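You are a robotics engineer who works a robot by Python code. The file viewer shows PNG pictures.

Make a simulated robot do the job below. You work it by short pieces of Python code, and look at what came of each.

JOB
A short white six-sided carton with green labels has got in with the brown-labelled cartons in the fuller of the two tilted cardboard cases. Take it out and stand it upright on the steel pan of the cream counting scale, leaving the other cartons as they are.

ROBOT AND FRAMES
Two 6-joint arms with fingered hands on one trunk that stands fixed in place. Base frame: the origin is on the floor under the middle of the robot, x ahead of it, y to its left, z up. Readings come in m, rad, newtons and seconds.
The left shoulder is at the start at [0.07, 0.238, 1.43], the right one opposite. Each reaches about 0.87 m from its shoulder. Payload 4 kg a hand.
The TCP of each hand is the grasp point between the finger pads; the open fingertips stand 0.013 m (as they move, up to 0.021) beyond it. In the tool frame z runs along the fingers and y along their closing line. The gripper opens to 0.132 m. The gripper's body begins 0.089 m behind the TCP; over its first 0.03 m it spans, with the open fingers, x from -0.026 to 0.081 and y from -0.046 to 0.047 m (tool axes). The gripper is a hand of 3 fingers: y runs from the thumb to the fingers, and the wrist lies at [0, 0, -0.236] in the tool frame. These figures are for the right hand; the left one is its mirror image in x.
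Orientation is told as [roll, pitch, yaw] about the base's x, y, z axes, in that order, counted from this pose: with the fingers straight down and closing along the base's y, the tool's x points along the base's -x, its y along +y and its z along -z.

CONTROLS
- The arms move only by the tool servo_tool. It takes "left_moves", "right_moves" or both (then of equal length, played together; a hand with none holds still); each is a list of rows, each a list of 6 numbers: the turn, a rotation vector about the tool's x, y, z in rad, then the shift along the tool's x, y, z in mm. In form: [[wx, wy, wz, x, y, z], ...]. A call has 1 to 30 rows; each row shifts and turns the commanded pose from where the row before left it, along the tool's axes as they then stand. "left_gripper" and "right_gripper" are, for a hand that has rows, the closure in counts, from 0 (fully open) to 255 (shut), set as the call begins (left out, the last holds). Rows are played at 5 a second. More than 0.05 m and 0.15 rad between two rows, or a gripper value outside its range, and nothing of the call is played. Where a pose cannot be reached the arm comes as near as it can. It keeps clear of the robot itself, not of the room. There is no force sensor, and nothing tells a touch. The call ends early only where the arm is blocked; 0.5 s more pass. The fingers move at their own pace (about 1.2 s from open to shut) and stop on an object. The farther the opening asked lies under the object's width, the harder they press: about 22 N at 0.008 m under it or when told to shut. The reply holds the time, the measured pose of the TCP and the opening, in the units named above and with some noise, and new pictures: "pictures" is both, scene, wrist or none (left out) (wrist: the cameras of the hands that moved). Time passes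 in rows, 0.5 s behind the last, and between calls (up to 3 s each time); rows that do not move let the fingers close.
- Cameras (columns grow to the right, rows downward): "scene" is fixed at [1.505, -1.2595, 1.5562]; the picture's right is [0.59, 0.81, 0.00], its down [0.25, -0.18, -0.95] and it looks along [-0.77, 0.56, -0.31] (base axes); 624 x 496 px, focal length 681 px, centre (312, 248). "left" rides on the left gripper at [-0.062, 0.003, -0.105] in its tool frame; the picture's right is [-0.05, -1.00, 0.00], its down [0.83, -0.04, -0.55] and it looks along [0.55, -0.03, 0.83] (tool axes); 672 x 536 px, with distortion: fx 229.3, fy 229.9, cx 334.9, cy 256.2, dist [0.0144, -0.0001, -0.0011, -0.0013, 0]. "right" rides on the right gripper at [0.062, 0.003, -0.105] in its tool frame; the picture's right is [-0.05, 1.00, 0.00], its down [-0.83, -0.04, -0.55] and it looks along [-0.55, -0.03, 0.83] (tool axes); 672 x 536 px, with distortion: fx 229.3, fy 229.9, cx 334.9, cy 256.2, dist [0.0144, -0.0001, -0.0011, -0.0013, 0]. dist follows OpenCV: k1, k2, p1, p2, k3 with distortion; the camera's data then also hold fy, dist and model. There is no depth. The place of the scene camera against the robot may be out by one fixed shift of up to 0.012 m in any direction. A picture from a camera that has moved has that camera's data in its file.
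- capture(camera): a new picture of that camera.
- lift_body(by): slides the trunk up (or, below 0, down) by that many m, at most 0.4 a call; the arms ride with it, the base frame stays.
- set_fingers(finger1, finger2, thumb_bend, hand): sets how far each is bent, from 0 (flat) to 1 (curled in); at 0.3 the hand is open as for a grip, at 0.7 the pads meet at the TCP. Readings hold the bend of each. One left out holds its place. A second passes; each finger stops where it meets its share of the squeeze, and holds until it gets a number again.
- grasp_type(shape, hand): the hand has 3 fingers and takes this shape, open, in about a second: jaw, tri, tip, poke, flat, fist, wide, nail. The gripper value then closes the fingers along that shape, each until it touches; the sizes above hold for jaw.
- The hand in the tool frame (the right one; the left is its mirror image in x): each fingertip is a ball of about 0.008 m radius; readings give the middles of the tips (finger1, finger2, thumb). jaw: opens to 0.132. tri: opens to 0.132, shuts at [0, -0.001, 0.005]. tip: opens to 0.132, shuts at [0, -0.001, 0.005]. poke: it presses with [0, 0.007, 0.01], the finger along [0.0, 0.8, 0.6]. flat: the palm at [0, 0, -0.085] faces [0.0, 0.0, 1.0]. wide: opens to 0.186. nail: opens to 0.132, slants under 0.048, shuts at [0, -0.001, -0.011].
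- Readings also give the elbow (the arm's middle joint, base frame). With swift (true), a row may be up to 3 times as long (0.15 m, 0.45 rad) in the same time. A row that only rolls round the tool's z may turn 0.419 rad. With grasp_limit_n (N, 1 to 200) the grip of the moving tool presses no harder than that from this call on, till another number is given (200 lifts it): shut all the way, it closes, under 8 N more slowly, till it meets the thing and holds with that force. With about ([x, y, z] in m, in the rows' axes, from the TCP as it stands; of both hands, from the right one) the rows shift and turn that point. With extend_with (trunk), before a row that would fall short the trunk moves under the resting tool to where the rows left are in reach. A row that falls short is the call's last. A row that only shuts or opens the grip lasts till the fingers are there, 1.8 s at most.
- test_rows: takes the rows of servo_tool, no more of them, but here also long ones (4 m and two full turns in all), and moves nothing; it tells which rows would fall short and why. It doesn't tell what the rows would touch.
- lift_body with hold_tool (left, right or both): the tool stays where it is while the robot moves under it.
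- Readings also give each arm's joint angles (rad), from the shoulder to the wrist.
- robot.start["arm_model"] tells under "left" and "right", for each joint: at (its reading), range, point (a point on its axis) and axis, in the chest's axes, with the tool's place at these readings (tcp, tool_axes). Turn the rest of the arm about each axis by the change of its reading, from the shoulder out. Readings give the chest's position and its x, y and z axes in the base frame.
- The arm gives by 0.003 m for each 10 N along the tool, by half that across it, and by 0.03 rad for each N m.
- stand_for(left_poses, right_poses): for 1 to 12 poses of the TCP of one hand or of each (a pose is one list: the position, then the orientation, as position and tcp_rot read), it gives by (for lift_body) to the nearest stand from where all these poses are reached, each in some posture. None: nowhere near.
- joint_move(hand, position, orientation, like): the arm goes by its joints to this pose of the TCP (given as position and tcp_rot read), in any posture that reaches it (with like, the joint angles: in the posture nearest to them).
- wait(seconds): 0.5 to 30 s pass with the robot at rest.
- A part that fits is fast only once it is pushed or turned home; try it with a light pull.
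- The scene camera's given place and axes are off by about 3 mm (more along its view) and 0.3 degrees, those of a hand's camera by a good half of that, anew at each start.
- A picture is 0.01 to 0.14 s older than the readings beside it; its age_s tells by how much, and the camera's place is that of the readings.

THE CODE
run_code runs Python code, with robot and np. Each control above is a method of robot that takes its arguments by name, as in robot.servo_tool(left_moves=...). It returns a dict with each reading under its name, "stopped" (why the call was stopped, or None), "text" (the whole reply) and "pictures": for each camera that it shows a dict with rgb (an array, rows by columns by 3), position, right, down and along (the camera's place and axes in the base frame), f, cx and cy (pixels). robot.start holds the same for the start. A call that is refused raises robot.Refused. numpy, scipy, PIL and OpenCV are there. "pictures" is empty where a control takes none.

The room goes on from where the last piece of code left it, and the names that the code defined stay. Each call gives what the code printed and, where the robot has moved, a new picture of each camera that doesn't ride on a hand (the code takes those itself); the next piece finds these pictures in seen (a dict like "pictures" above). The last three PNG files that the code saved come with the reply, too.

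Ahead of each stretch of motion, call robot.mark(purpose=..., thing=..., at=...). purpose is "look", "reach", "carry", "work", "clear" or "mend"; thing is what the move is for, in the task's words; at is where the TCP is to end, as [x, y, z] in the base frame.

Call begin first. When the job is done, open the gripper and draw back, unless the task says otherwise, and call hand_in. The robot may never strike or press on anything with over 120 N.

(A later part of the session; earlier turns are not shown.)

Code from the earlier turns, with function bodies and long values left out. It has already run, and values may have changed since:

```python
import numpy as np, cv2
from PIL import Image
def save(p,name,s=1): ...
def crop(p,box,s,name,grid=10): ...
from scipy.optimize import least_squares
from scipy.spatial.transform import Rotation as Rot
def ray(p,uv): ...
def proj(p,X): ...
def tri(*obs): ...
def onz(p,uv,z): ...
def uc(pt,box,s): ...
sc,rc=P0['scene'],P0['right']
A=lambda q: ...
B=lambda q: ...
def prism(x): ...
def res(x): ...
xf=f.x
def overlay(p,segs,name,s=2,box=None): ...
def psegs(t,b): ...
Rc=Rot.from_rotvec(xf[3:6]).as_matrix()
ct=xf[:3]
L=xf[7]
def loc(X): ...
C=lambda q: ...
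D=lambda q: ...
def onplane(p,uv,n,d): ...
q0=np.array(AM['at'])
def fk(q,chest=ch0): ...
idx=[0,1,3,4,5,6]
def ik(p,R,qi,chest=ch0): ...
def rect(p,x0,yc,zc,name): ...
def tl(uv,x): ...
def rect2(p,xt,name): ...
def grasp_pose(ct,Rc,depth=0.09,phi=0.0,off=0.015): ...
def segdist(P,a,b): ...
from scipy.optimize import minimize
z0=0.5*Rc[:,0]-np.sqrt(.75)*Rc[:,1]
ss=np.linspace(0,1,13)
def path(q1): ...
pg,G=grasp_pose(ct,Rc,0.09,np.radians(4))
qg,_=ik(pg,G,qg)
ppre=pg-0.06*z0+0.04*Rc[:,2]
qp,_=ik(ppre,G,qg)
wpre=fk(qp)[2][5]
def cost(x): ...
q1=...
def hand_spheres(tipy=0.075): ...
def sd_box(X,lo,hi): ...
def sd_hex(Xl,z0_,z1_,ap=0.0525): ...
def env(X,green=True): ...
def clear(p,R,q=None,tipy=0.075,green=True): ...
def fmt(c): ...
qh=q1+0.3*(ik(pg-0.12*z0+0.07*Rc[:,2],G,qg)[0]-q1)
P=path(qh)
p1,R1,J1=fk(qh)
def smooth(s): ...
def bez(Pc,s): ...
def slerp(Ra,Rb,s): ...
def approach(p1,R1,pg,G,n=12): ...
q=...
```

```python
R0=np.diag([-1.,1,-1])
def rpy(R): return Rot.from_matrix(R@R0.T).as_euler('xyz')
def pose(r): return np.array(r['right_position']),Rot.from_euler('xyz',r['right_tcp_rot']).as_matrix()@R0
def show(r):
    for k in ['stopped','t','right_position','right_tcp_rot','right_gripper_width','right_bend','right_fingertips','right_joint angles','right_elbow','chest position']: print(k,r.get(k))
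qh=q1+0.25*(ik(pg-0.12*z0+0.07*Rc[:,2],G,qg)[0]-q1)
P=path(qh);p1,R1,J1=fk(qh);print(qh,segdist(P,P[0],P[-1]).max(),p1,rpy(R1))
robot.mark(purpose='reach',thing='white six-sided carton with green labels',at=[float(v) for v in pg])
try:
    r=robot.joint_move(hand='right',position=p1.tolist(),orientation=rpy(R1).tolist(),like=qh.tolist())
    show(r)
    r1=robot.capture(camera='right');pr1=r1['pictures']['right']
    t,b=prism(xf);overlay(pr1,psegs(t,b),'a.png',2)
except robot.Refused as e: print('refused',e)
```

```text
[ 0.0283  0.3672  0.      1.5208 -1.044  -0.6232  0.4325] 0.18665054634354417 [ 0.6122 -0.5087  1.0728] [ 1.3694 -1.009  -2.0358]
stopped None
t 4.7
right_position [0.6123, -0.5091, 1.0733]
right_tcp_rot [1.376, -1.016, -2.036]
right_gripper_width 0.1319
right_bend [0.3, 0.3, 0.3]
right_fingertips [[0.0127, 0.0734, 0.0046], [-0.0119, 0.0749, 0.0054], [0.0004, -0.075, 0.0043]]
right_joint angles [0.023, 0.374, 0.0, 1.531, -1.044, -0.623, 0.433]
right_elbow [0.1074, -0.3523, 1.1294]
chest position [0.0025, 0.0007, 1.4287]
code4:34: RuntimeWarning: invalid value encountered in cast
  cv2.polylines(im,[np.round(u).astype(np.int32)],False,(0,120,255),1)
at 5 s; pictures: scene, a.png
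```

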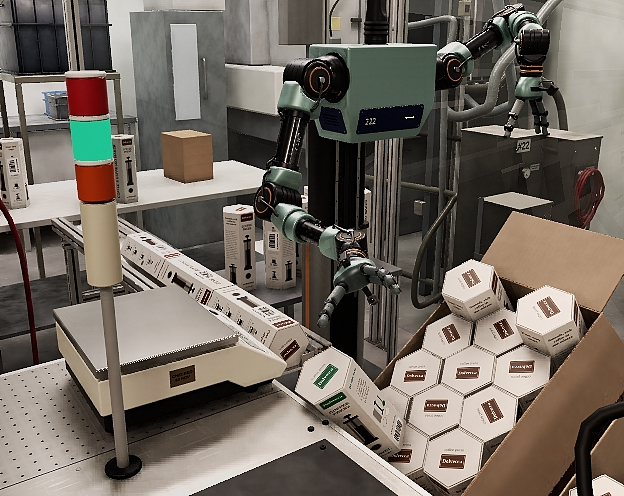

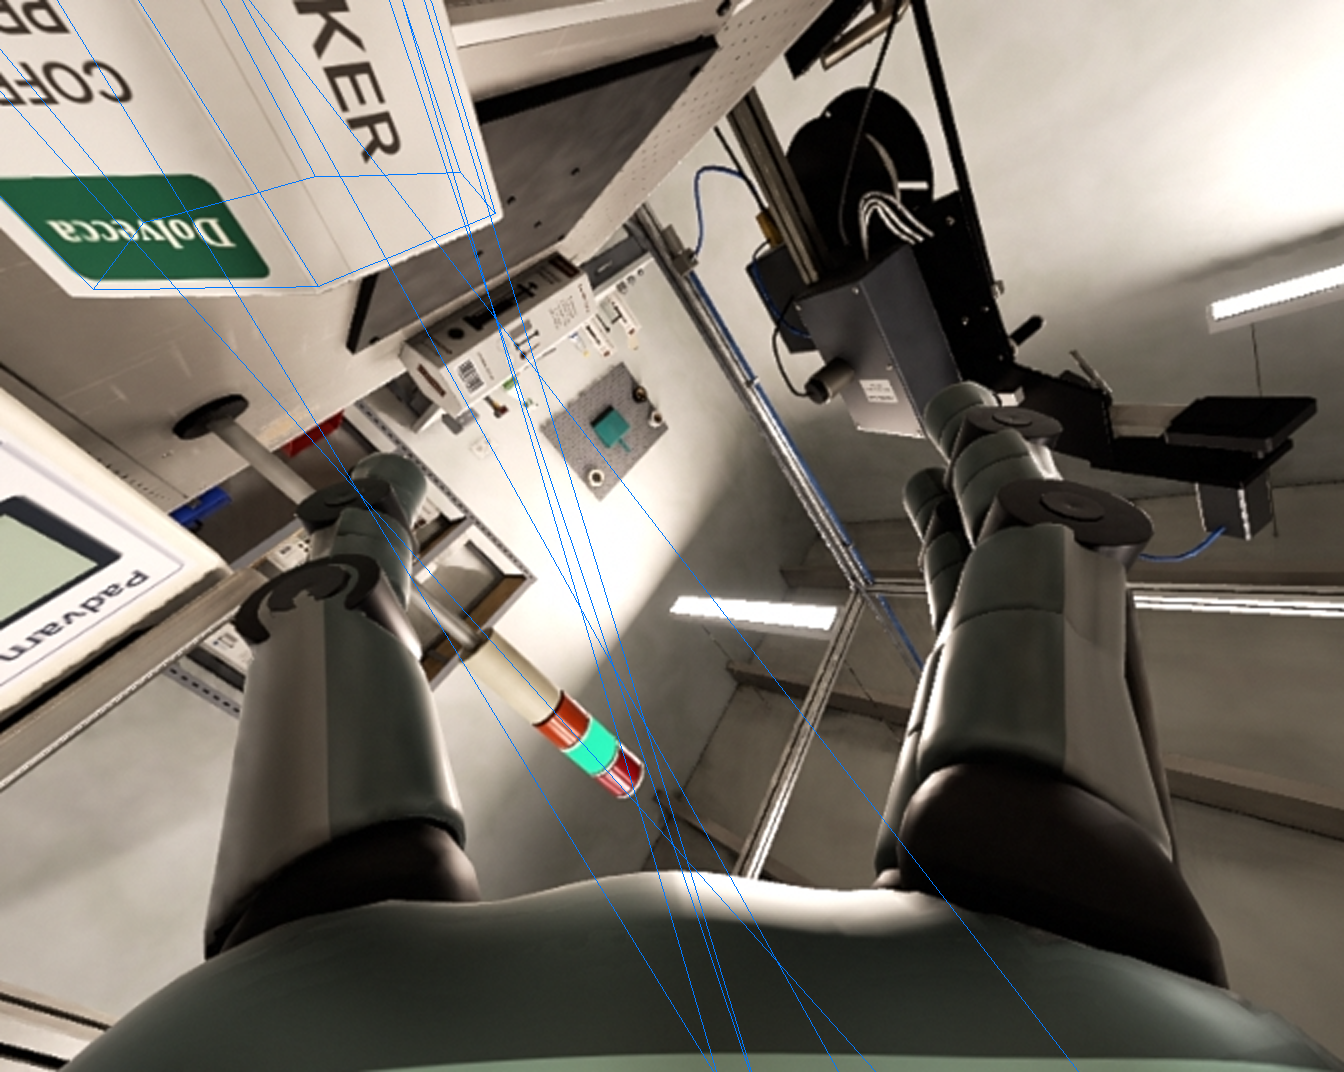

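```python
crop(pr1,(0,0,280,170),5,'a.png')
E=lambda q:uc(q,(0,0),2)
N={0:E((71,296)),1:E((322,292)),2:E((504,216))}
NE={0:E((0,218)),1:E((122,0)),2:E((442,0))}
def res2(x):
    t,b=prism(x[:8]);p1_=dict(pr1);p1_['position']=pr1['position']+x[11:14]
    r=[res(x[:11])]
    for k,v in N.items(): r.append((proj(p1_,t[k])[0]-v)*0.7)
    for k,v in NE.items():
        o,d=ray(p1_,v);n=np.cross(d,t[k]-b[k]);n/=np.linalg.norm(n);r.append([(t[k]-o)@n/0.001])
    r.append(x[11:14]/0.0012)
    return np.concatenate(r)
f2=least_squares(res2,np.r_[xf,0,0,0]);print(f2.x,f2.fun[-12:]);xf2=f2.x
ct=xf2[:3];Rc=Rot.from_rotvec(xf2[3:6]).as_matrix();L=xf2[7];print(Rc,xf2[6]*np.sqrt(3))
z0=0.5*Rc[:,0]-np.sqrt(.75)*Rc[:,1]
pg,G=grasp_pose(ct,Rc,0.09,np.radians(4),0.015);print(pg,G)
def rows_from(p,R,poses):
    rows=[]
    for p2,R2 in poses:
        rows.append([*Rot.from_matrix(R.T@R2).as_rotvec(),*(R.T@(p2-p)*1000)]);p,R=p2,R2
    return [[float(v) for v in x] for x in rows]
pc,Rcur=p1,R1   # commanded pose
print(pose(r1)[0]-p1,Rot.from_matrix(pose(r1)[1]@R1.T).as_rotvec())
ap=approach(pc,Rcur,pg,G,13);rows=rows_from(pc,Rcur,ap);print(np.array(rows))
q=qh
for p,R in ap:
    q,e=ik(p,R,q);print(p,round(e,4),fmt(clear(p,R,q)))
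print(robot.test_rows(right_moves=rows)['text'])
```

```text
[ 0.6247 -0.6002  0.9552  0.6601 -0.0224 -0.0067  0.062   0.223  -0.0021
 -0.0042  0.0025  0.0007 -0.0022  0.0004] [ 1.9057 -0.2421 -1.8448  0.2756 -0.8649  0.1926  0.4095 -1.4207  0.5912
  0.614  -1.8103  0.3086]
[[ 0.9997 -0.0009 -0.0229]
 [-0.0134  0.7899 -0.613 ]
 [ 0.0187  0.6132  0.7897]] 0.10731488309561804
[ 0.6193 -0.5346  0.8919] [[-0.012   0.8654  0.501 ]
 [ 0.6597  0.3834 -0.6463]
 [-0.7514  0.3228 -0.5755]]
Traceback (most recent call last):
  File "code15", line 24, in <module>
    print(pose(r1)[0]-p1,Rot.from_matrix(pose(r1)[1]@R1.T).as_rotvec())
          ~~~~^^^^
  File "code14", line 4, in pose
    def pose(r): return np.array(r['right_position']),Rot.from_euler('xyz',r['right_tcp_rot']).as_matrix()@R0
                                 ~^^^^^^^^^^^^^^^^^^
KeyError: 'right_position'
at 5 s; pictures: a.png
```

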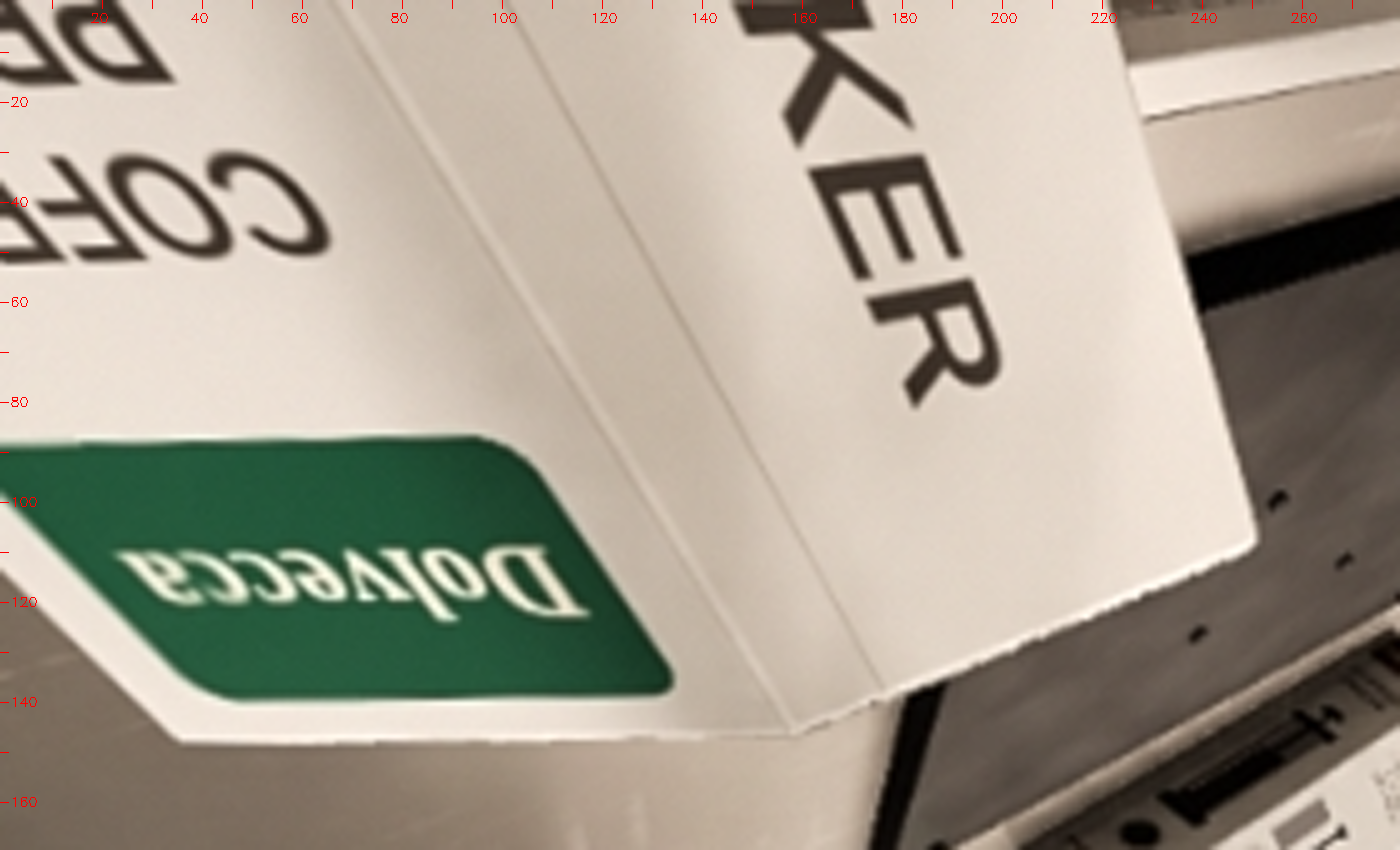

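```python
pm,Rm=pose(r);print(pm-p1,Rot.from_matrix(Rm@R1.T).as_rotvec())
pc,Rcur=(p1+pm)/2,slerp(R1,Rm,0.5)
ap=approach(pc,Rcur,pg,G,13);rows=rows_from(pc,Rcur,ap);print(np.array(rows))
q=qh
for p,R in ap:
    q,e=ik(p,R,q);print(p,round(e,4),fmt(clear(p,R,q)))
print(robot.test_rows(right_moves=rows)['text'])
```

```text
[ 0.0001 -0.0004  0.0005] [-0.0078  0.      0.0054]
[[  0.0737   0.0519  -0.0065  16.5005 -13.8836  -4.5261]
 [  0.0706   0.0497  -0.0063  15.8224 -12.8667  -0.6422]
 [  0.0672   0.0473  -0.006   14.8563 -11.5146   2.7154]
 [  0.0633   0.0446  -0.0056  13.6712  -9.9312   5.5145]
 [  0.0587   0.0414  -0.0052  12.335   -8.2177   7.742 ]
 [  0.0532   0.0375  -0.0047  10.9135  -6.4715   9.4008]
 [  0.0457   0.0322  -0.0041   9.4699  -4.7858  10.5055]
 [  0.0325   0.0229  -0.0029   8.0661  -3.2541  11.0757]
 [  0.0008   0.0006  -0.0001   6.7821  -2.002   11.115 ]
 [  0.       0.       0.       5.7691  -1.27    10.5779]
 [  0.       0.       0.       4.7613  -0.6963   9.6459]
 [  0.       0.       0.       3.6795  -0.2823   8.12  ]
 [  0.       0.       0.       2.1611  -0.0473   5.0774]]
[ 0.6049 -0.5075  1.0523] 0.0 green=0.033 nose=0.078 conv=0.093 prot=0.101
[ 0.5997 -0.5071  1.0326] 0.0 green=0.032 nose=0.066 conv=0.094 prot=0.099
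[ 0.5963 -0.5076  1.0139] 0.0 green=0.034 nose=0.054 conv=0.096 table=0.097
[ 0.5946 -0.5088  0.9963] 0.0 green=0.034 nose=0.055 table=0.088 conv=0.097
[ 0.5944 -0.5107  0.9797] 0.0 green=0.033 nose=0.055 table=0.080 flap=0.088
[ 0.5956 -0.5132  0.9641] 0.0 green=0.030 nose=0.055 table=0.074 flap=0.078
[ 0.5978 -0.5162  0.9497] 0.0 green=0.026 nose=0.054 table=0.069 flap=0.069
[ 0.601  -0.5195  0.9363] 0.0 green=0.021 nose=0.052 flap=0.060 table=0.065
[ 0.6047 -0.523   0.9242] 0.0 green=0.012 nose=0.049 flap=0.050 table=0.061
[ 0.6089 -0.5265  0.9134] 0.0 green=0.011 flap=0.041 nose=0.047 table=0.058
[ 0.613  -0.5298  0.904 ] 0.0 green=0.009 flap=0.032 nose=0.048 table=0.054
[ 0.6168 -0.5328  0.8965] 0.0 green=0.008 flap=0.025 nose=0.049 table=0.051
[ 0.6193 -0.5346  0.8919] 0.0 green=0.006 flap=0.021 table=0.049 nose=0.051
every row is in reach
right fingertips at the last pose, as now bent (base frame): [[0.686, -0.501, 0.904], [0.686, -0.517, 0.921], [0.556, -0.565, 0.865]]
at 5 s; pictures: scene
```

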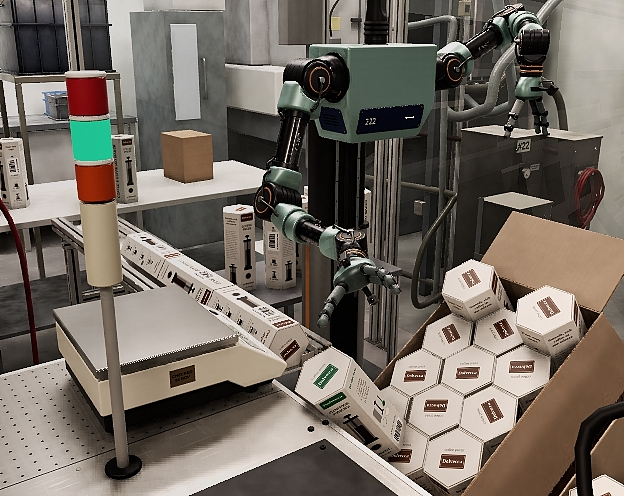

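```python
robot.mark(purpose='reach',thing='white six-sided carton with green labels',at=[float(v) for v in pg])
r=robot.servo_tool(right_moves=rows,pictures='both');show(r)
pm,Rm=pose(r);print(pm-pg,Rot.from_matrix(Rm@G.T).as_rotvec())
pr2=r['pictures']['right']
def overlay(p,segs,name,s=2,box=None):
    im=np.ascontiguousarray(cv2.resize(p['rgb'],None,fx=s,fy=s,interpolation=cv2.INTER_CUBIC))
    for a,b_ in segs:
        X=np.linspace(a,b_,30);d=X-p['position'];ok=(d@p['along'])/np.linalg.norm(d,axis=1)>0.4
        if ok.sum()<2: continue
        u=(proj(p,X[ok])+0.5)*s
        cv2.polylines(im,[np.round(u).astype(np.int32)],False,(0,120,255),1)
    if box: im=im[box[1]*s:box[3]*s,box[0]*s:box[2]*s]
    Image.fromarray(im).save(name)
t,b=prism(xf2);overlay(pr2,psegs(t,b),'a.png',2)
crop(r['pictures']['scene'],(250,270,470,490),5,'b.png')
```

```text
stopped None
t 7.7
right_position [0.6204, -0.5333, 0.891]
right_tcp_rot [0.518, -0.848, -1.556]
right_gripper_width 0.1319
right_bend [0.3, 0.3, 0.3]
right_fingertips [[0.0127, 0.0734, 0.0046], [-0.0119, 0.0749, 0.0054], [0.0004, -0.075, 0.0043]]
right_joint angles [0.386, 0.264, 0.0, 0.852, -0.731, -0.709, 0.168]
right_elbow [0.2142, -0.3206, 1.1554]
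chest position [0.0037, 0.0008, 1.4284]
[ 0.0011  0.0013 -0.0009] [ 0.0023 -0.0045  0.0017]
at 8 s; pictures: scene, a.png, b.png
```

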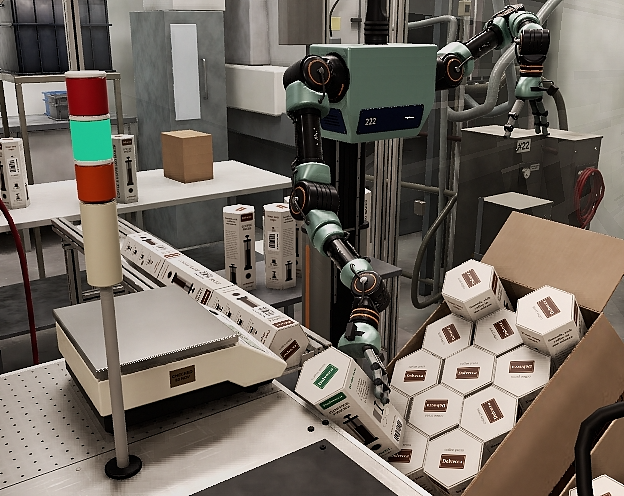

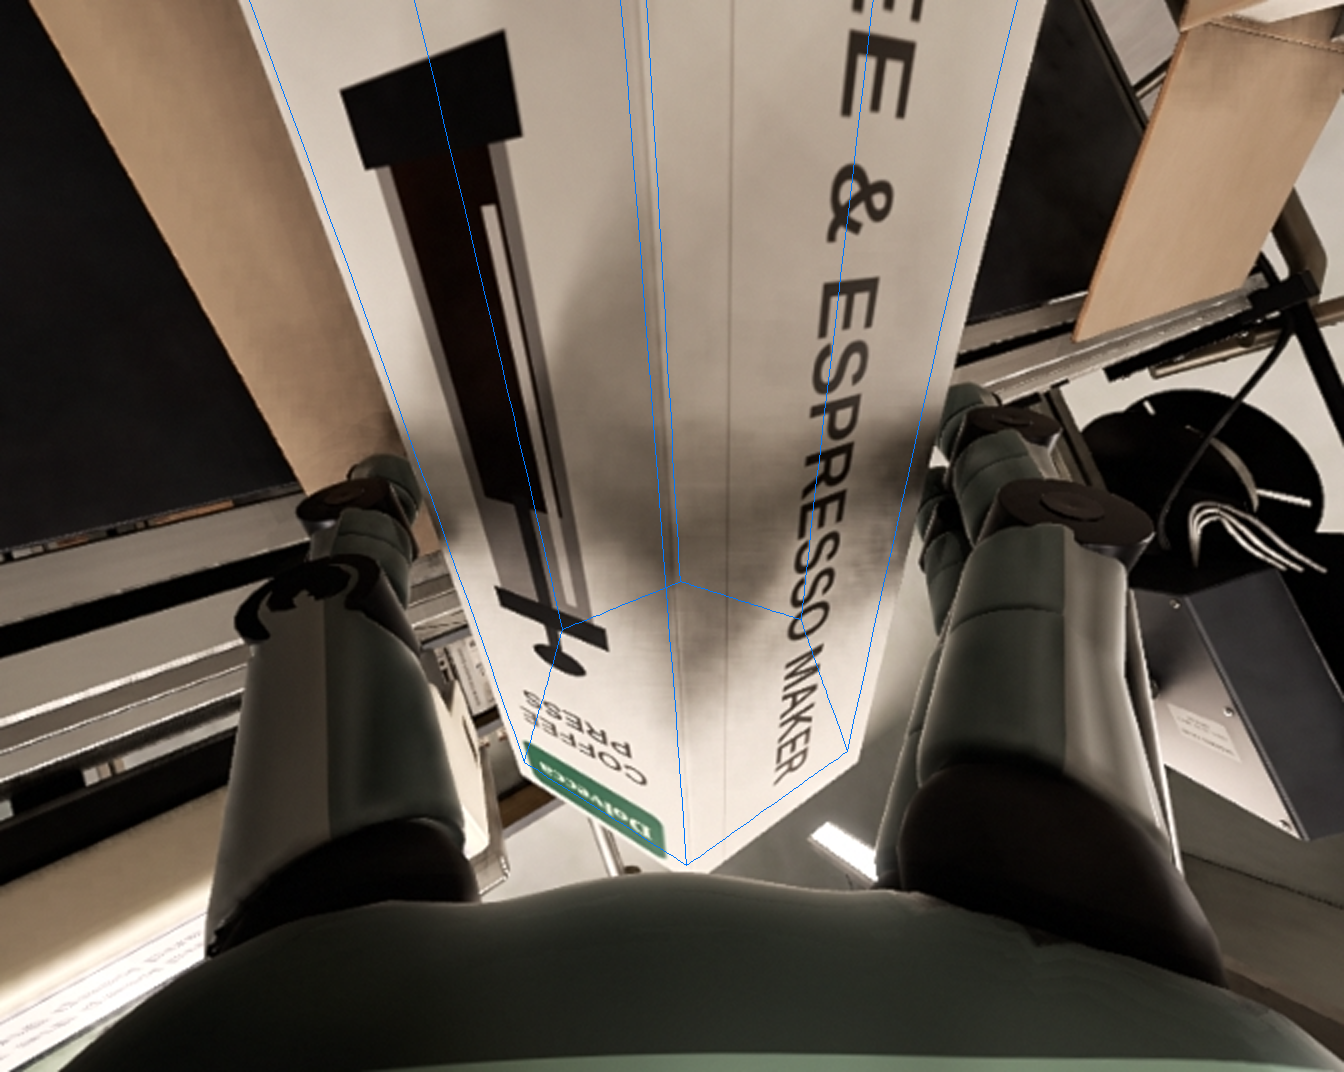

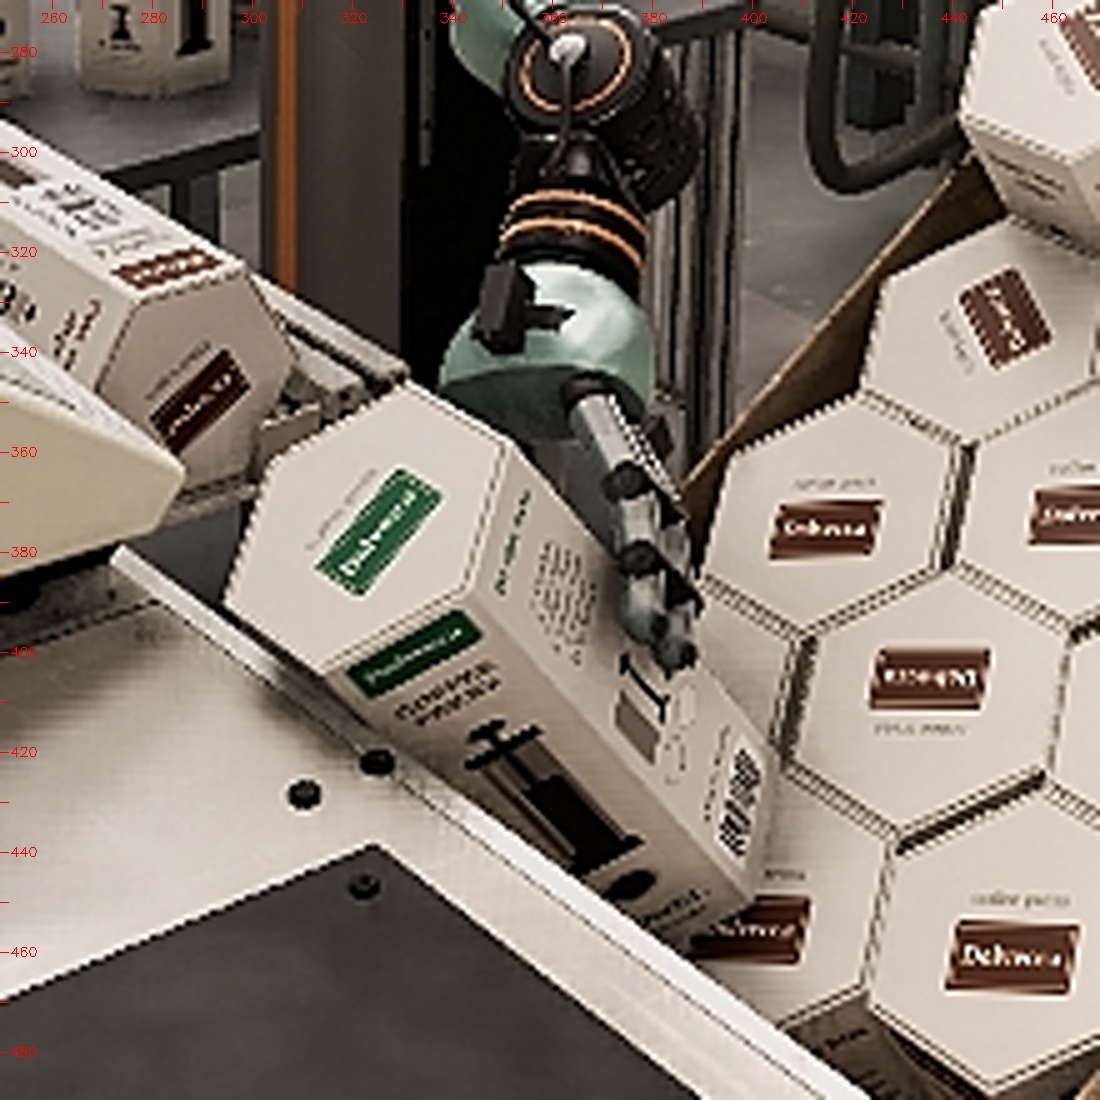

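```python
N2={0:E((517,773)),2:E((858,762))}
NE2={0:E((238,0)),1:E((636,0)),2:E((1047,0))}
def res3(x):
    t,b=prism(x[:8]);p_=dict(pr2);p_['position']=pr2['position']+x[14:17]
    r=[res2(x[:14])]
    for k,v in N2.items(): r.append((proj(p_,t[k])[0]-v)*0.7)
    for k,v in NE2.items():
        o,d=ray(p_,v);n=np.cross(d,t[k]-b[k]);n/=np.linalg.norm(n);r.append([(t[k]-o)@n/0.0005])
    r.append(x[14:17]/0.0012)
    return np.concatenate(r)
f3=least_squares(res3,np.r_[xf2,0,0,0]);xf3=f3.x;print(xf3,f3.fun[-10:],'flats',xf3[6]*np.sqrt(3))
R3=Rot.from_rotvec(xf3[3:6]).as_matrix()
c_t=(xf3[:3]-xf3[14:17]-pm)@Rm;R_t=Rm.T@R3
print('top in tool',c_t,'axis',R_t[:,2]);print(R_t)
s=-c_t[0]/R_t[0,2];print('axis at x=0',c_t+s*R_t[:,2],s)
```

```text
[ 0.624  -0.5995  0.9562  0.6625 -0.0244 -0.0083  0.0623  0.2217 -0.0022
 -0.004   0.004   0.     -0.0015  0.0014  0.0004 -0.0023 -0.0009] [ 1.683  -0.1833 -1.1948  0.0244 -0.1005  0.31    0.3611  0.3294 -1.9326
 -0.7907] flats 0.1079369288607808
top in tool [-0.0919 -0.0001  0.0047] axis [-0.9976  0.0001 -0.0696]
[[-0.035   0.0601 -0.9976]
 [ 0.8636  0.5042  0.0001]
 [ 0.503  -0.8615 -0.0696]]
axis at x=0 [ 0.     -0.0001  0.0112] -0.09212477625574347
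at 8 s; pictures: none, as the robot has not moved
```

```python
pg2=pg-0.003*G[:,2]
robot.mark(purpose='reach',thing='white six-sided carton with green labels',at=[float(v) for v in pg2])
r=robot.servo_tool(right_moves=[[0,0,0,0,0,-3.0],[0]*6,[0]*6,[0]*6],right_gripper=255,pictures='both');show(r)
pr3=r['pictures']['right'];pm3,Rm3=pose(r)
t,b=prism(xf3);t=t-xf3[14:17];b=b-xf3[14:17];overlay(pr3,psegs(t,b),'a.png',2)
crop(r['pictures']['scene'],(250,270,470,490),5,'b.png')
```

```text
stopped None
t 9.1
right_position [0.6192, -0.5314, 0.8946]
right_tcp_rot [0.515, -0.848, -1.554]
right_gripper_width 0.1103
right_bend [0.36, 0.36, 0.37]
right_fingertips [[0.0117, 0.0631, 0.0056], [-0.0117, 0.0635, 0.0061], [-0.0001, -0.0615, 0.0041]]
right_joint angles [0.37, 0.264, 0.0, 0.881, -0.717, -0.723, 0.154]
right_elbow [0.2116, -0.3198, 1.1511]
chest position [0.0036, 0.0009, 1.4283]
at 9 s; pictures: scene, a.png, b.png
```

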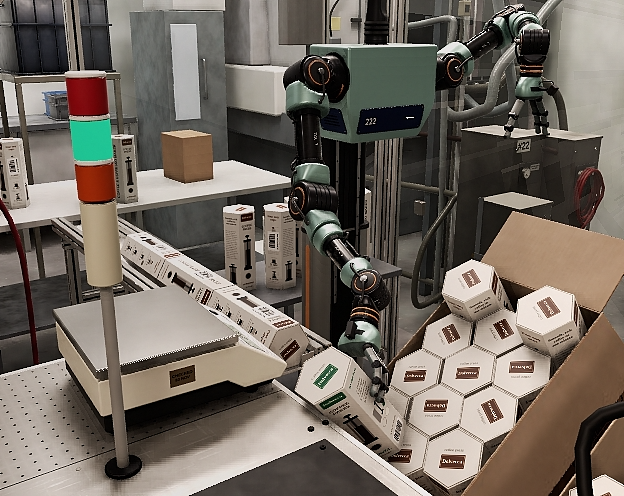

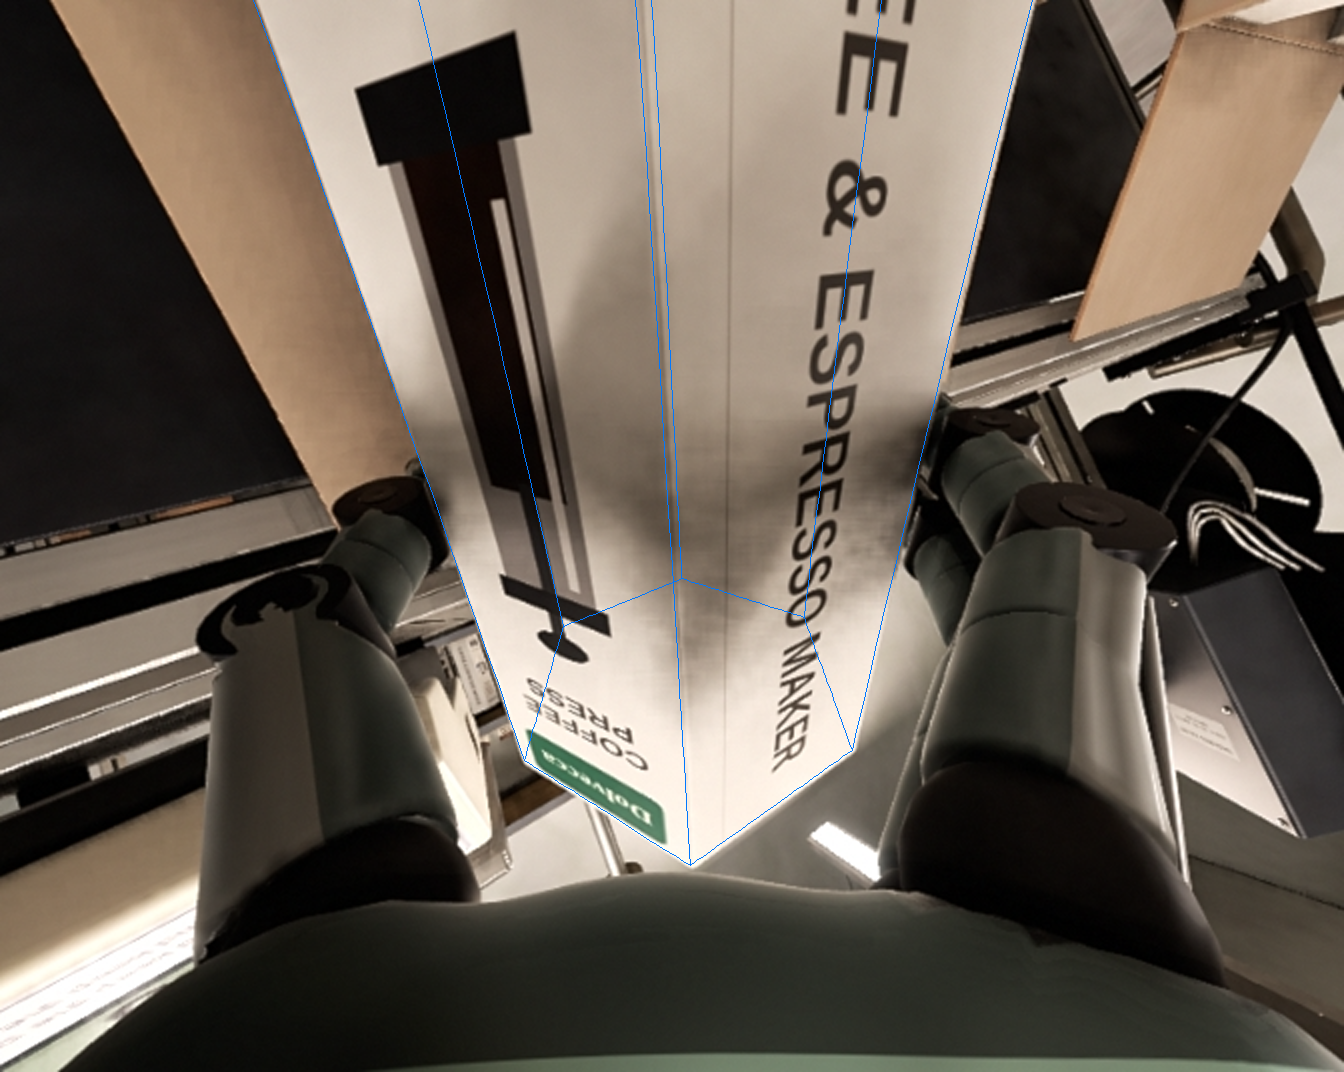

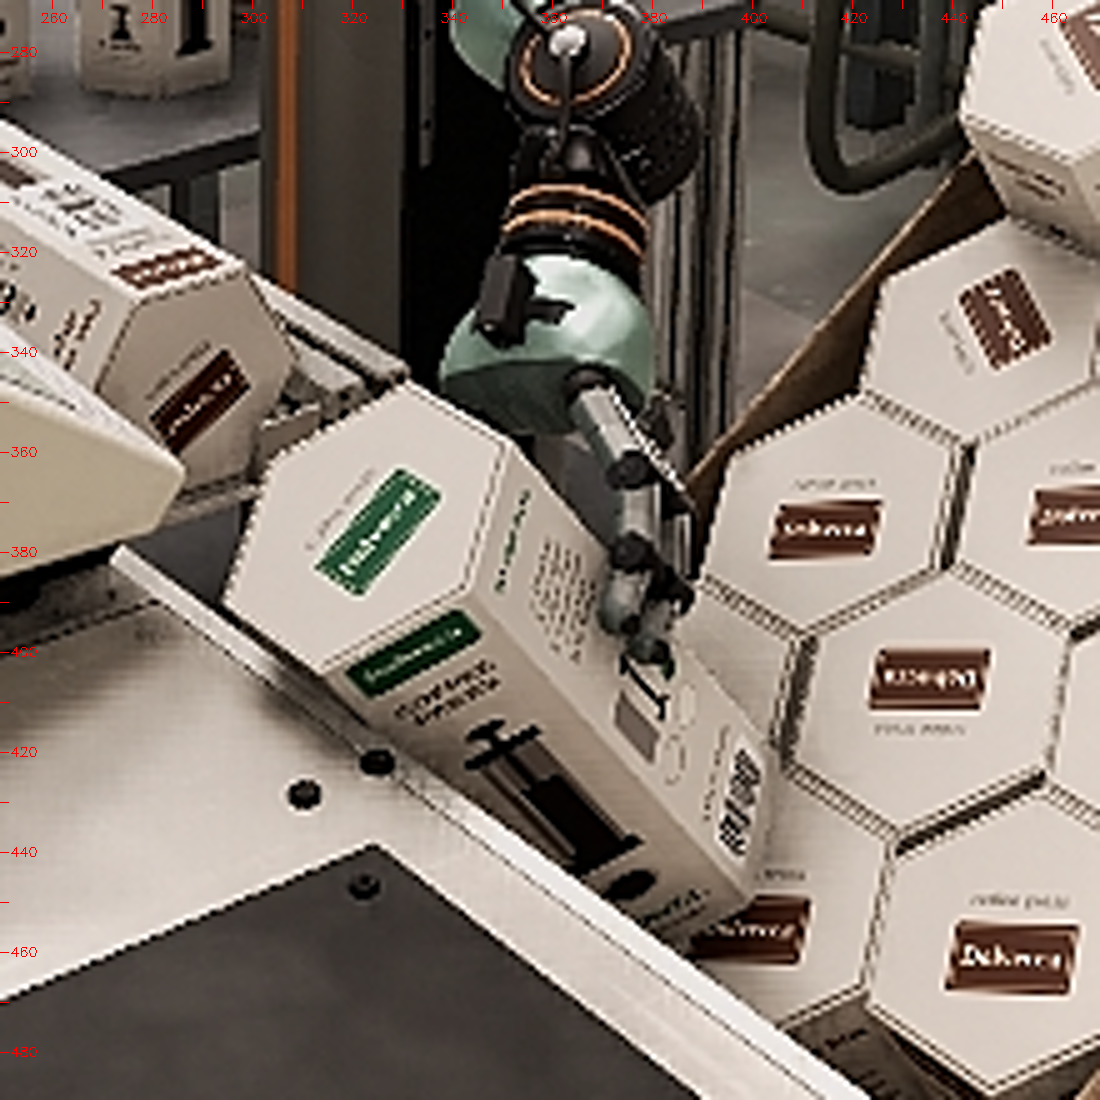

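```python
ct3=xf3[:3]-xf3[14:17]
crel=(ct3-pm3)@Rm3; Rrel=Rm3.T@R3; Lc=0.226
print(crel,Rrel)
for sh in [xf[8:11],xf3[8:11]]:
    s_=dict(sc);s_['position']=sc['position']+sh
    print(tri((s_,A((678,78))),(rc,B((362,33)))),tri((s_,A((285,503))),(rc,B((175,988)))))
    cs=np.array([onz(s_,A(q),1.035) for q in [(678,78),(990,322),(285,503),(63,198)]]);print(cs,cs.mean(0))
pan=np.array([0.387,-0.833,1.035])
def tool_for(bottom,Rcar,Rrel,crel,Lc):
    R=Rcar@Rrel.T;top=bottom+Rcar[:,2]*Lc
    return top-R@crel,R
Rup=Rot.from_euler('z',-40,degrees=True).as_matrix()
pa,Ra=tool_for(pan+[0,0,0.035],Rup,Rrel,crel,Lc);print(pa,rpy(Ra))
def carton_pts(p,R):
    ang=np.radians(np.arange(0,360,30));rr=np.where(np.arange(12)%2==0,0.0635,0.055)
    X=np.array([[r_*np.cos(t),r_*np.sin(t),-h] for h in np.linspace(0,Lc,12) for t,r_ in zip(ang,rr)])
    return (X@Rrel.T+crel)@R.T+p
n=26
ctrl=[pg2,pg2+[0,0.01,0.16],np.array([0.60,-0.53,1.26]),np.array([0.47,-0.68,1.27]),pa+[0.005,0.015,0.045],pa]
dense=np.array([bez(ctrl,s) for s in np.linspace(0,1,400)]);al=np.r_[0,np.cumsum(np.linalg.norm(np.diff(dense,axis=0),axis=1))];print('len',al[-1])
v=np.minimum(1,np.minimum((np.arange(n)+0.8)/4.0,(n-np.arange(n)-0.3)/5.0));sv=np.cumsum(v)/v.sum()
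carry=[]
Ryaw=lambda d:Rot.from_euler('z',d,degrees=True).as_matrix()
Rlev=Ryaw(40)@Ra
for s in sv:
    p=np.array([np.interp(s*al[-1],al,dense[:,k]) for k in range(3)])
    R=Ryaw(-40*smooth((s-0.15)/0.7))@slerp(G,Rlev,smooth((s-0.06)/0.55))
    carry.append((p,R))
q=qg
for p,R in carry:
    q,e=ik(p,R,q);cp=carton_pts(p,R)
    print(p,q[idx].round(2),round(e,4),'|',fmt({k:float(v.min()) for k,v in env(cp,False).items()})[:38],'|',fmt(clear(p,R,q,0.063,False))[:24])
rows=rows_from(pg2,G,carry);ar=np.array(rows);print(np.linalg.norm(ar[:,:3],axis=1).max(),np.linalg.norm(ar[:,3:],axis=1).max())
print(robot.test_rows(right_moves=rows)['text'])
```

```text
[-0.0905 -0.001   0.0086] [[-0.0363  0.0601 -0.9975]
 [ 0.8643  0.503  -0.0012]
 [ 0.5017 -0.8622 -0.0702]]
(array([ 0.2471, -0.7085,  1.0318]), [np.float64(0.0027881345529856337), np.float64(0.0027881345529856137)]) (array([ 0.5238, -0.9726,  1.0354]), [np.float64(0.0014101657006579068), np.float64(0.0014101657006579521)])
[[ 0.26   -0.7119  1.035 ]
 [ 0.5418 -0.7255  1.035 ]
 [ 0.5255 -0.9721  1.035 ]
 [ 0.2372 -0.9571  1.035 ]] [ 0.3911 -0.8416  1.035 ]
(array([ 0.2471, -0.7072,  1.0359]), [np.float64(0.0012418808169379313), np.float64(0.0012418808169379532)]) (array([ 0.522 , -0.9709,  1.0382]), [np.float64(0.00022877137406723382), np.float64(0.00022877137406733167)])
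[[ 0.2474 -0.7063  1.035 ]
 [ 0.5321 -0.7201  1.035 ]
 [ 0.5156 -0.9692  1.035 ]
 [ 0.2244 -0.954   1.035 ]] [ 0.3799 -0.8374  1.035 ]
[ 0.3905 -0.8185  1.2064] [-0.0167 -1.5005 -1.7251]
len 0.6202954719022309
[ 0.6178 -0.5324  0.8993] [ 0.37  0.26  0.89 -0.71 -0.73  0.14] 0.0 | brown=0.004 table=0.007 flap=0.009 nos | flap=0.030 nose=0.053 ta
[ 0.6177 -0.5317  0.9119] [ 0.35  0.27  0.96 -0.66 -0.77  0.09] 0.0 | table=0.011 brown=0.014 flap=0.017 nos | flap=0.038 nose=0.049 ta
[ 0.6173 -0.5309  0.9317] [ 0.32  0.28  1.06 -0.61 -0.83  0.03] 0.0 | table=0.024 brown=0.029 nose=0.029 fla | nose=0.048 flap=0.051 ta
[ 0.6163 -0.5304  0.9584] [ 0.3   0.3   1.18 -0.56 -0.91 -0.03] 0.0 | nose=0.036 table=0.040 flap=0.045 brow | nose=0.047 table=0.063 f
[ 0.6144 -0.5308  0.9865] [ 0.28  0.31  1.28 -0.56 -0.98 -0.08] 0.0 | nose=0.042 table=0.056 flap=0.057 brow | nose=0.046 table=0.079 f
[ 0.6115 -0.5324  1.0145] [ 0.27  0.31  1.36 -0.59 -1.04 -0.12] 0.0 | nose=0.044 flap=0.066 table=0.069 pan= | nose=0.056 table=0.100 p
[ 0.6075 -0.5354  1.0423] [ 0.27  0.31  1.42 -0.65 -1.1  -0.14] 0.0 | nose=0.049 flap=0.071 table=0.075 pan= | nose=0.078 prot=0.110 ta
[ 0.6022 -0.5399  1.0696] [ 0.27  0.3   1.46 -0.73 -1.16 -0.16] 0.0 | nose=0.052 table=0.074 flap=0.074 pan= | nose=0.099 prot=0.111 pa
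[ 0.5955 -0.5463  1.0962] [ 0.29  0.29  1.48 -0.82 -1.21 -0.19] 0.0 | nose=0.049 table=0.069 flap=0.081 pan= | prot=0.113 nose=0.119 pa
[ 0.5871 -0.5548  1.1217] [ 0.3   0.29  1.49 -0.91 -1.27 -0.21] 0.0 | nose=0.038 table=0.077 flap=0.099 pan= | prot=0.116 pan=0.132 nos
[ 0.5771 -0.5656  1.1458] [ 0.32  0.29  1.49 -0.98 -1.32 -0.23] 0.0 | nose=0.042 pan=0.088 table=0.098 flap= | prot=0.122 pan=0.142 con
[ 0.5654 -0.5786  1.1679] [ 0.34  0.31  1.49 -1.04 -1.37 -0.25] 0.0 | nose=0.043 pan=0.068 table=0.123 flap= | prot=0.131 conv=0.145 pa
[ 0.5521 -0.5939  1.1875] [ 0.36  0.34  1.48 -1.08 -1.42 -0.27] 0.0 | pan=0.043 nose=0.046 table=0.146 flap= | prot=0.143 conv=0.146 pa
[ 0.5376 -0.6112  1.2043] [ 0.37  0.37  1.48 -1.09 -1.47 -0.29] 0.0 | pan=0.035 nose=0.047 table=0.165 conv= | conv=0.147 prot=0.159 pa
[ 0.5221 -0.6302  1.2181] [ 0.38  0.42  1.47 -1.07 -1.53 -0.3 ] 0.0 | pan=0.048 nose=0.048 conv=0.178 table= | conv=0.149 pan=0.177 nos
[ 0.5059 -0.6506  1.2289] [ 0.39  0.48  1.47 -1.03 -1.58 -0.3 ] 0.0 | pan=0.059 nose=0.059 conv=0.177 table= | conv=0.153 nose=0.174 pa
[ 0.4893 -0.672   1.2367] [ 0.39  0.55  1.46 -0.99 -1.61 -0.29] 0.0 | pan=0.066 nose=0.066 conv=0.178 table= | conv=0.158 nose=0.180 pa
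[ 0.4726 -0.6942  1.2417] [ 0.37  0.61  1.45 -0.93 -1.64 -0.27] 0.0 | pan=0.071 nose=0.071 conv=0.181 lamp=0 | conv=0.166 pan=0.170 nos
[ 0.456  -0.7168  1.244 ] [ 0.35  0.68  1.44 -0.86 -1.66 -0.25] 0.0 | pan=0.074 nose=0.074 conv=0.186 lamp=0 | pan=0.159 nose=0.170 con
[ 0.4397 -0.7398  1.2437] [ 0.31  0.76  1.43 -0.79 -1.66 -0.21] 0.0 | pan=0.073 nose=0.073 lamp=0.178 conv=0 | pan=0.148 nose=0.155 con
[ 0.4239 -0.7629  1.2404] [ 0.26  0.83  1.42 -0.7  -1.64 -0.15] 0.0 | pan=0.070 nose=0.070 lamp=0.171 table= | pan=0.137 nose=0.138 lam
[ 0.4098 -0.7845  1.2342] [ 0.2   0.89  1.4  -0.63 -1.62 -0.1 ] 0.0 | pan=0.064 nose=0.066 lamp=0.166 table= | nose=0.126 pan=0.127 lam
[ 0.3998 -0.8009  1.2262] [ 0.17  0.93  1.37 -0.59 -1.58 -0.05] 0.0 | pan=0.056 nose=0.065 lamp=0.164 table= | pan=0.118 nose=0.118 lam
[ 0.3937 -0.8116  1.2174] [ 0.15  0.94  1.34 -0.57 -1.55 -0.02] 0.0 | pan=0.047 nose=0.064 lamp=0.164 table= | pan=0.109 nose=0.109 lam
[ 0.391  -0.817   1.2099] [ 0.15  0.94  1.31 -0.58 -1.53  0.  ] 0.0 | pan=0.040 nose=0.063 lamp=0.163 table= | pan=0.102 nose=0.102 lam
[ 0.3905 -0.8185  1.2064] [ 0.15  0.93  1.3  -0.58 -1.52  0.01] 0.0 | pan=0.036 nose=0.062 lamp=0.163 table= | pan=0.098 nose=0.098 lam
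0.09841330472471135 28.192422437472526
every row is in reach
right fingertips at the last pose, as now bent (base frame): [[0.45, -0.834, 1.192], [0.45, -0.836, 1.216], [0.329, -0.812, 1.204]]
at 9 s; pictures: scene
```

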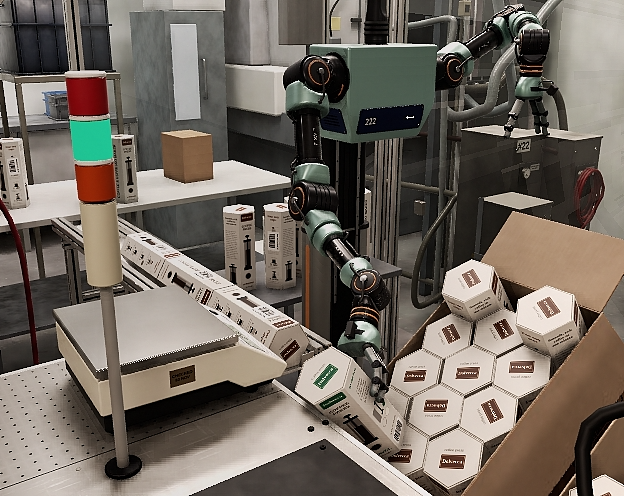

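```python
robot.mark(purpose='carry',thing='white six-sided carton with green labels',at=[float(v) for v in pa-[0,0,0.035]])
r=robot.servo_tool(right_moves=rows,pictures='both');show(r)
pr4=r['pictures']['right'];ps4=r['pictures']['scene'];pm4,Rm4=pose(r);print(pm4-pa,Rot.from_matrix(Rm4@Ra.T).as_rotvec())
def held(p,R,Lc=Lc,rad=xf3[6]): return prism(np.r_[p+R@crel,Rot.from_matrix(R@Rrel).as_rotvec(),rad,Lc])
t,b=held(pm4,Rm4);overlay(pr4,psegs(t,b),'a.png',2)
s4=dict(ps4);s4['position']=ps4['position']+xf3[8:11]
overlay(s4,psegs(t,b),'b.png',5,(60,150,280,380))
```

```text
stopped None
t 15.7
right_position [0.3893, -0.818, 1.2043]
right_tcp_rot [-0.054, -1.498, -1.686]
right_gripper_width 0.1041
right_bend [0.38, 0.38, 0.4]
right_fingertips [[0.0122, 0.0599, 0.0063], [-0.0117, 0.0605, 0.006], [0.0005, -0.0567, 0.0053]]
right_joint angles [0.129, 0.948, 0.0, 1.323, -0.562, -1.541, 0.014]
right_elbow [0.1238, -0.4978, 1.2455]
chest position [0.0025, -0.0006, 1.4283]
[-0.0012  0.0005 -0.0021] [0.0028 0.0023 0.002 ]
at 16 s; pictures: scene, a.png, b.png
```

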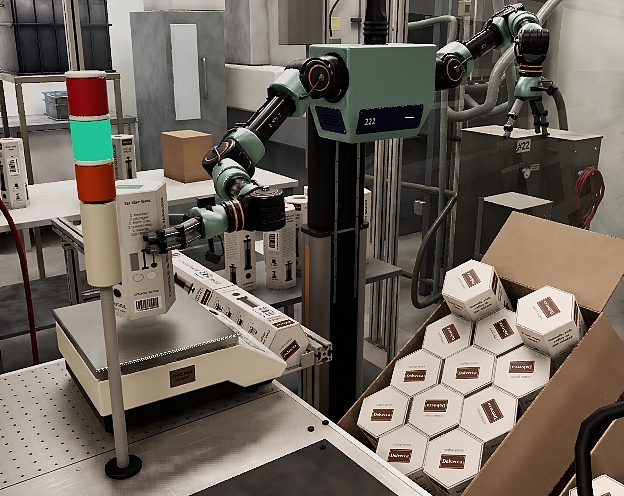

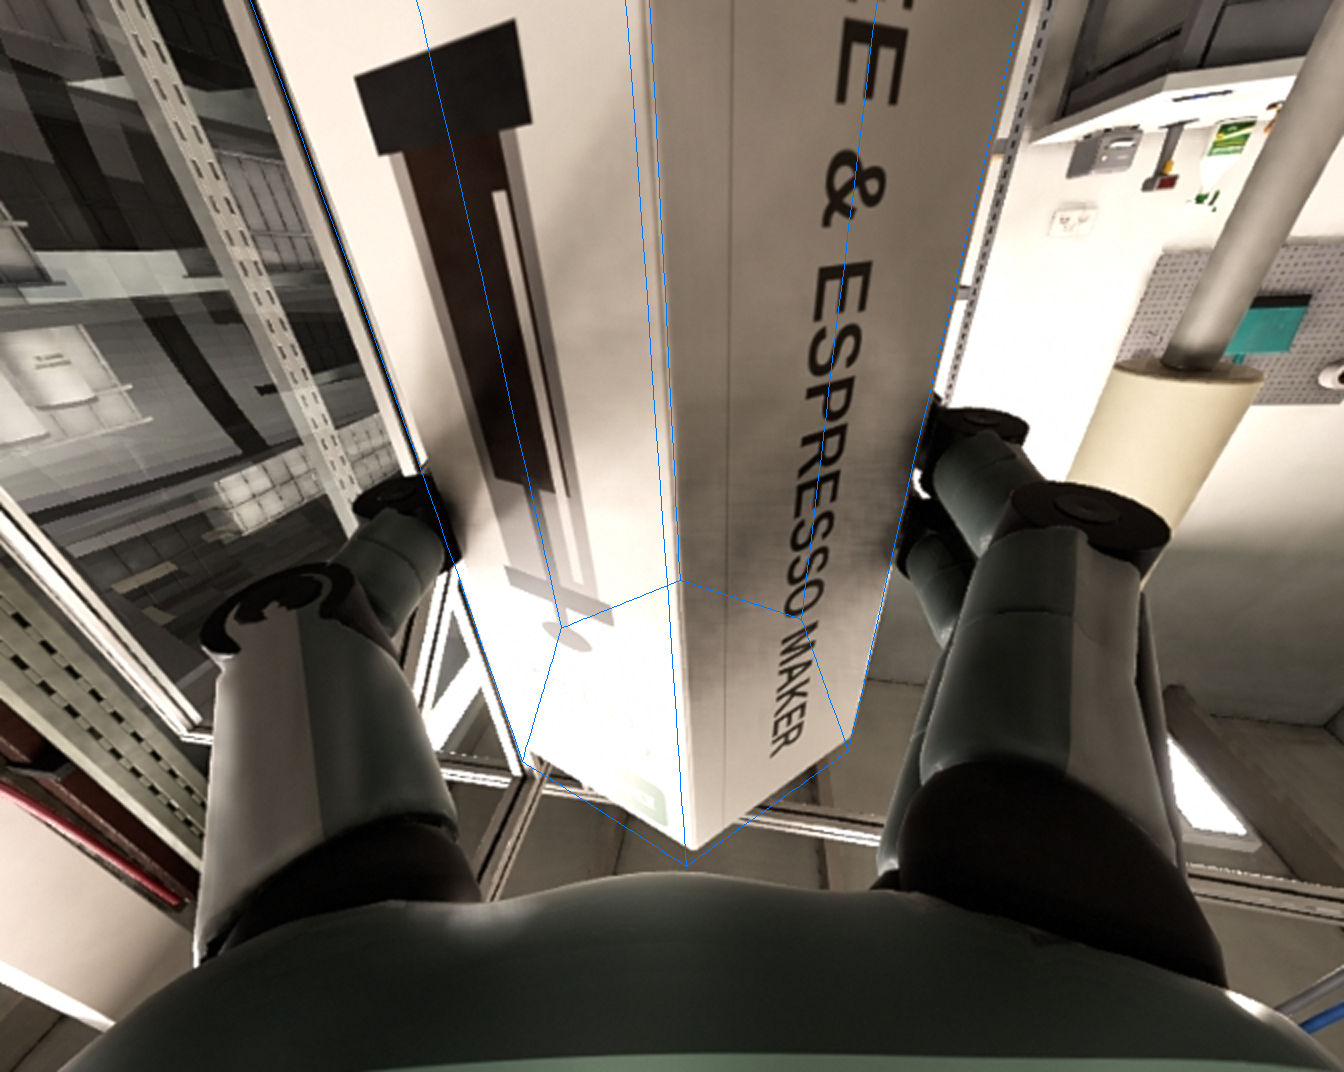

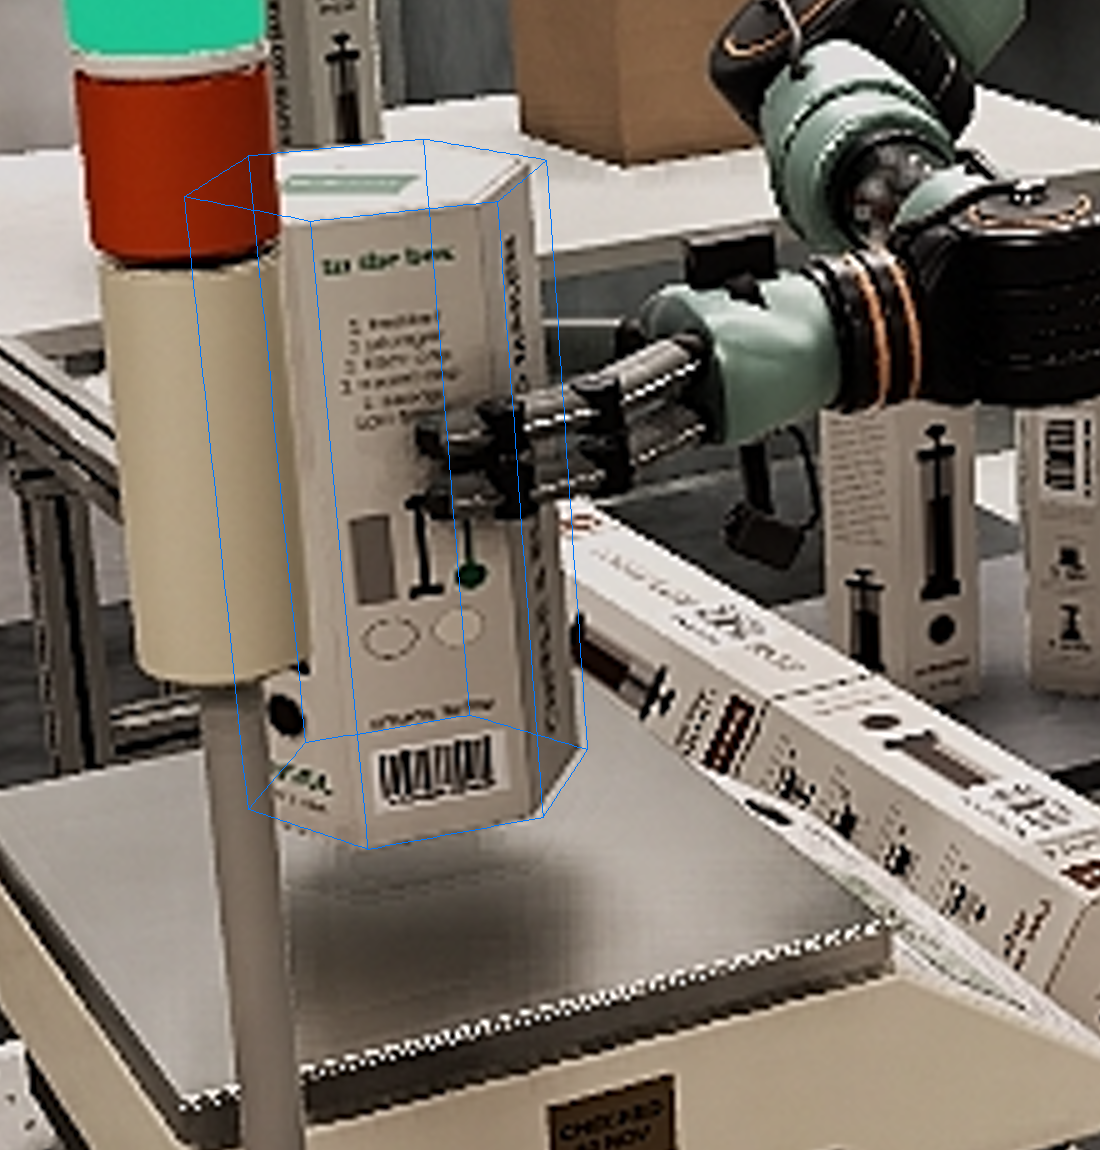

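```python
crop(ps4,(105,170,195,260),11,'a.png');crop(ps4,(105,270,195,360),11,'b.png')
crop(pr4,(240,340,450,450),6,'c.png')
```

```text
at 16 s; pictures: a.png, b.png, c.png
```

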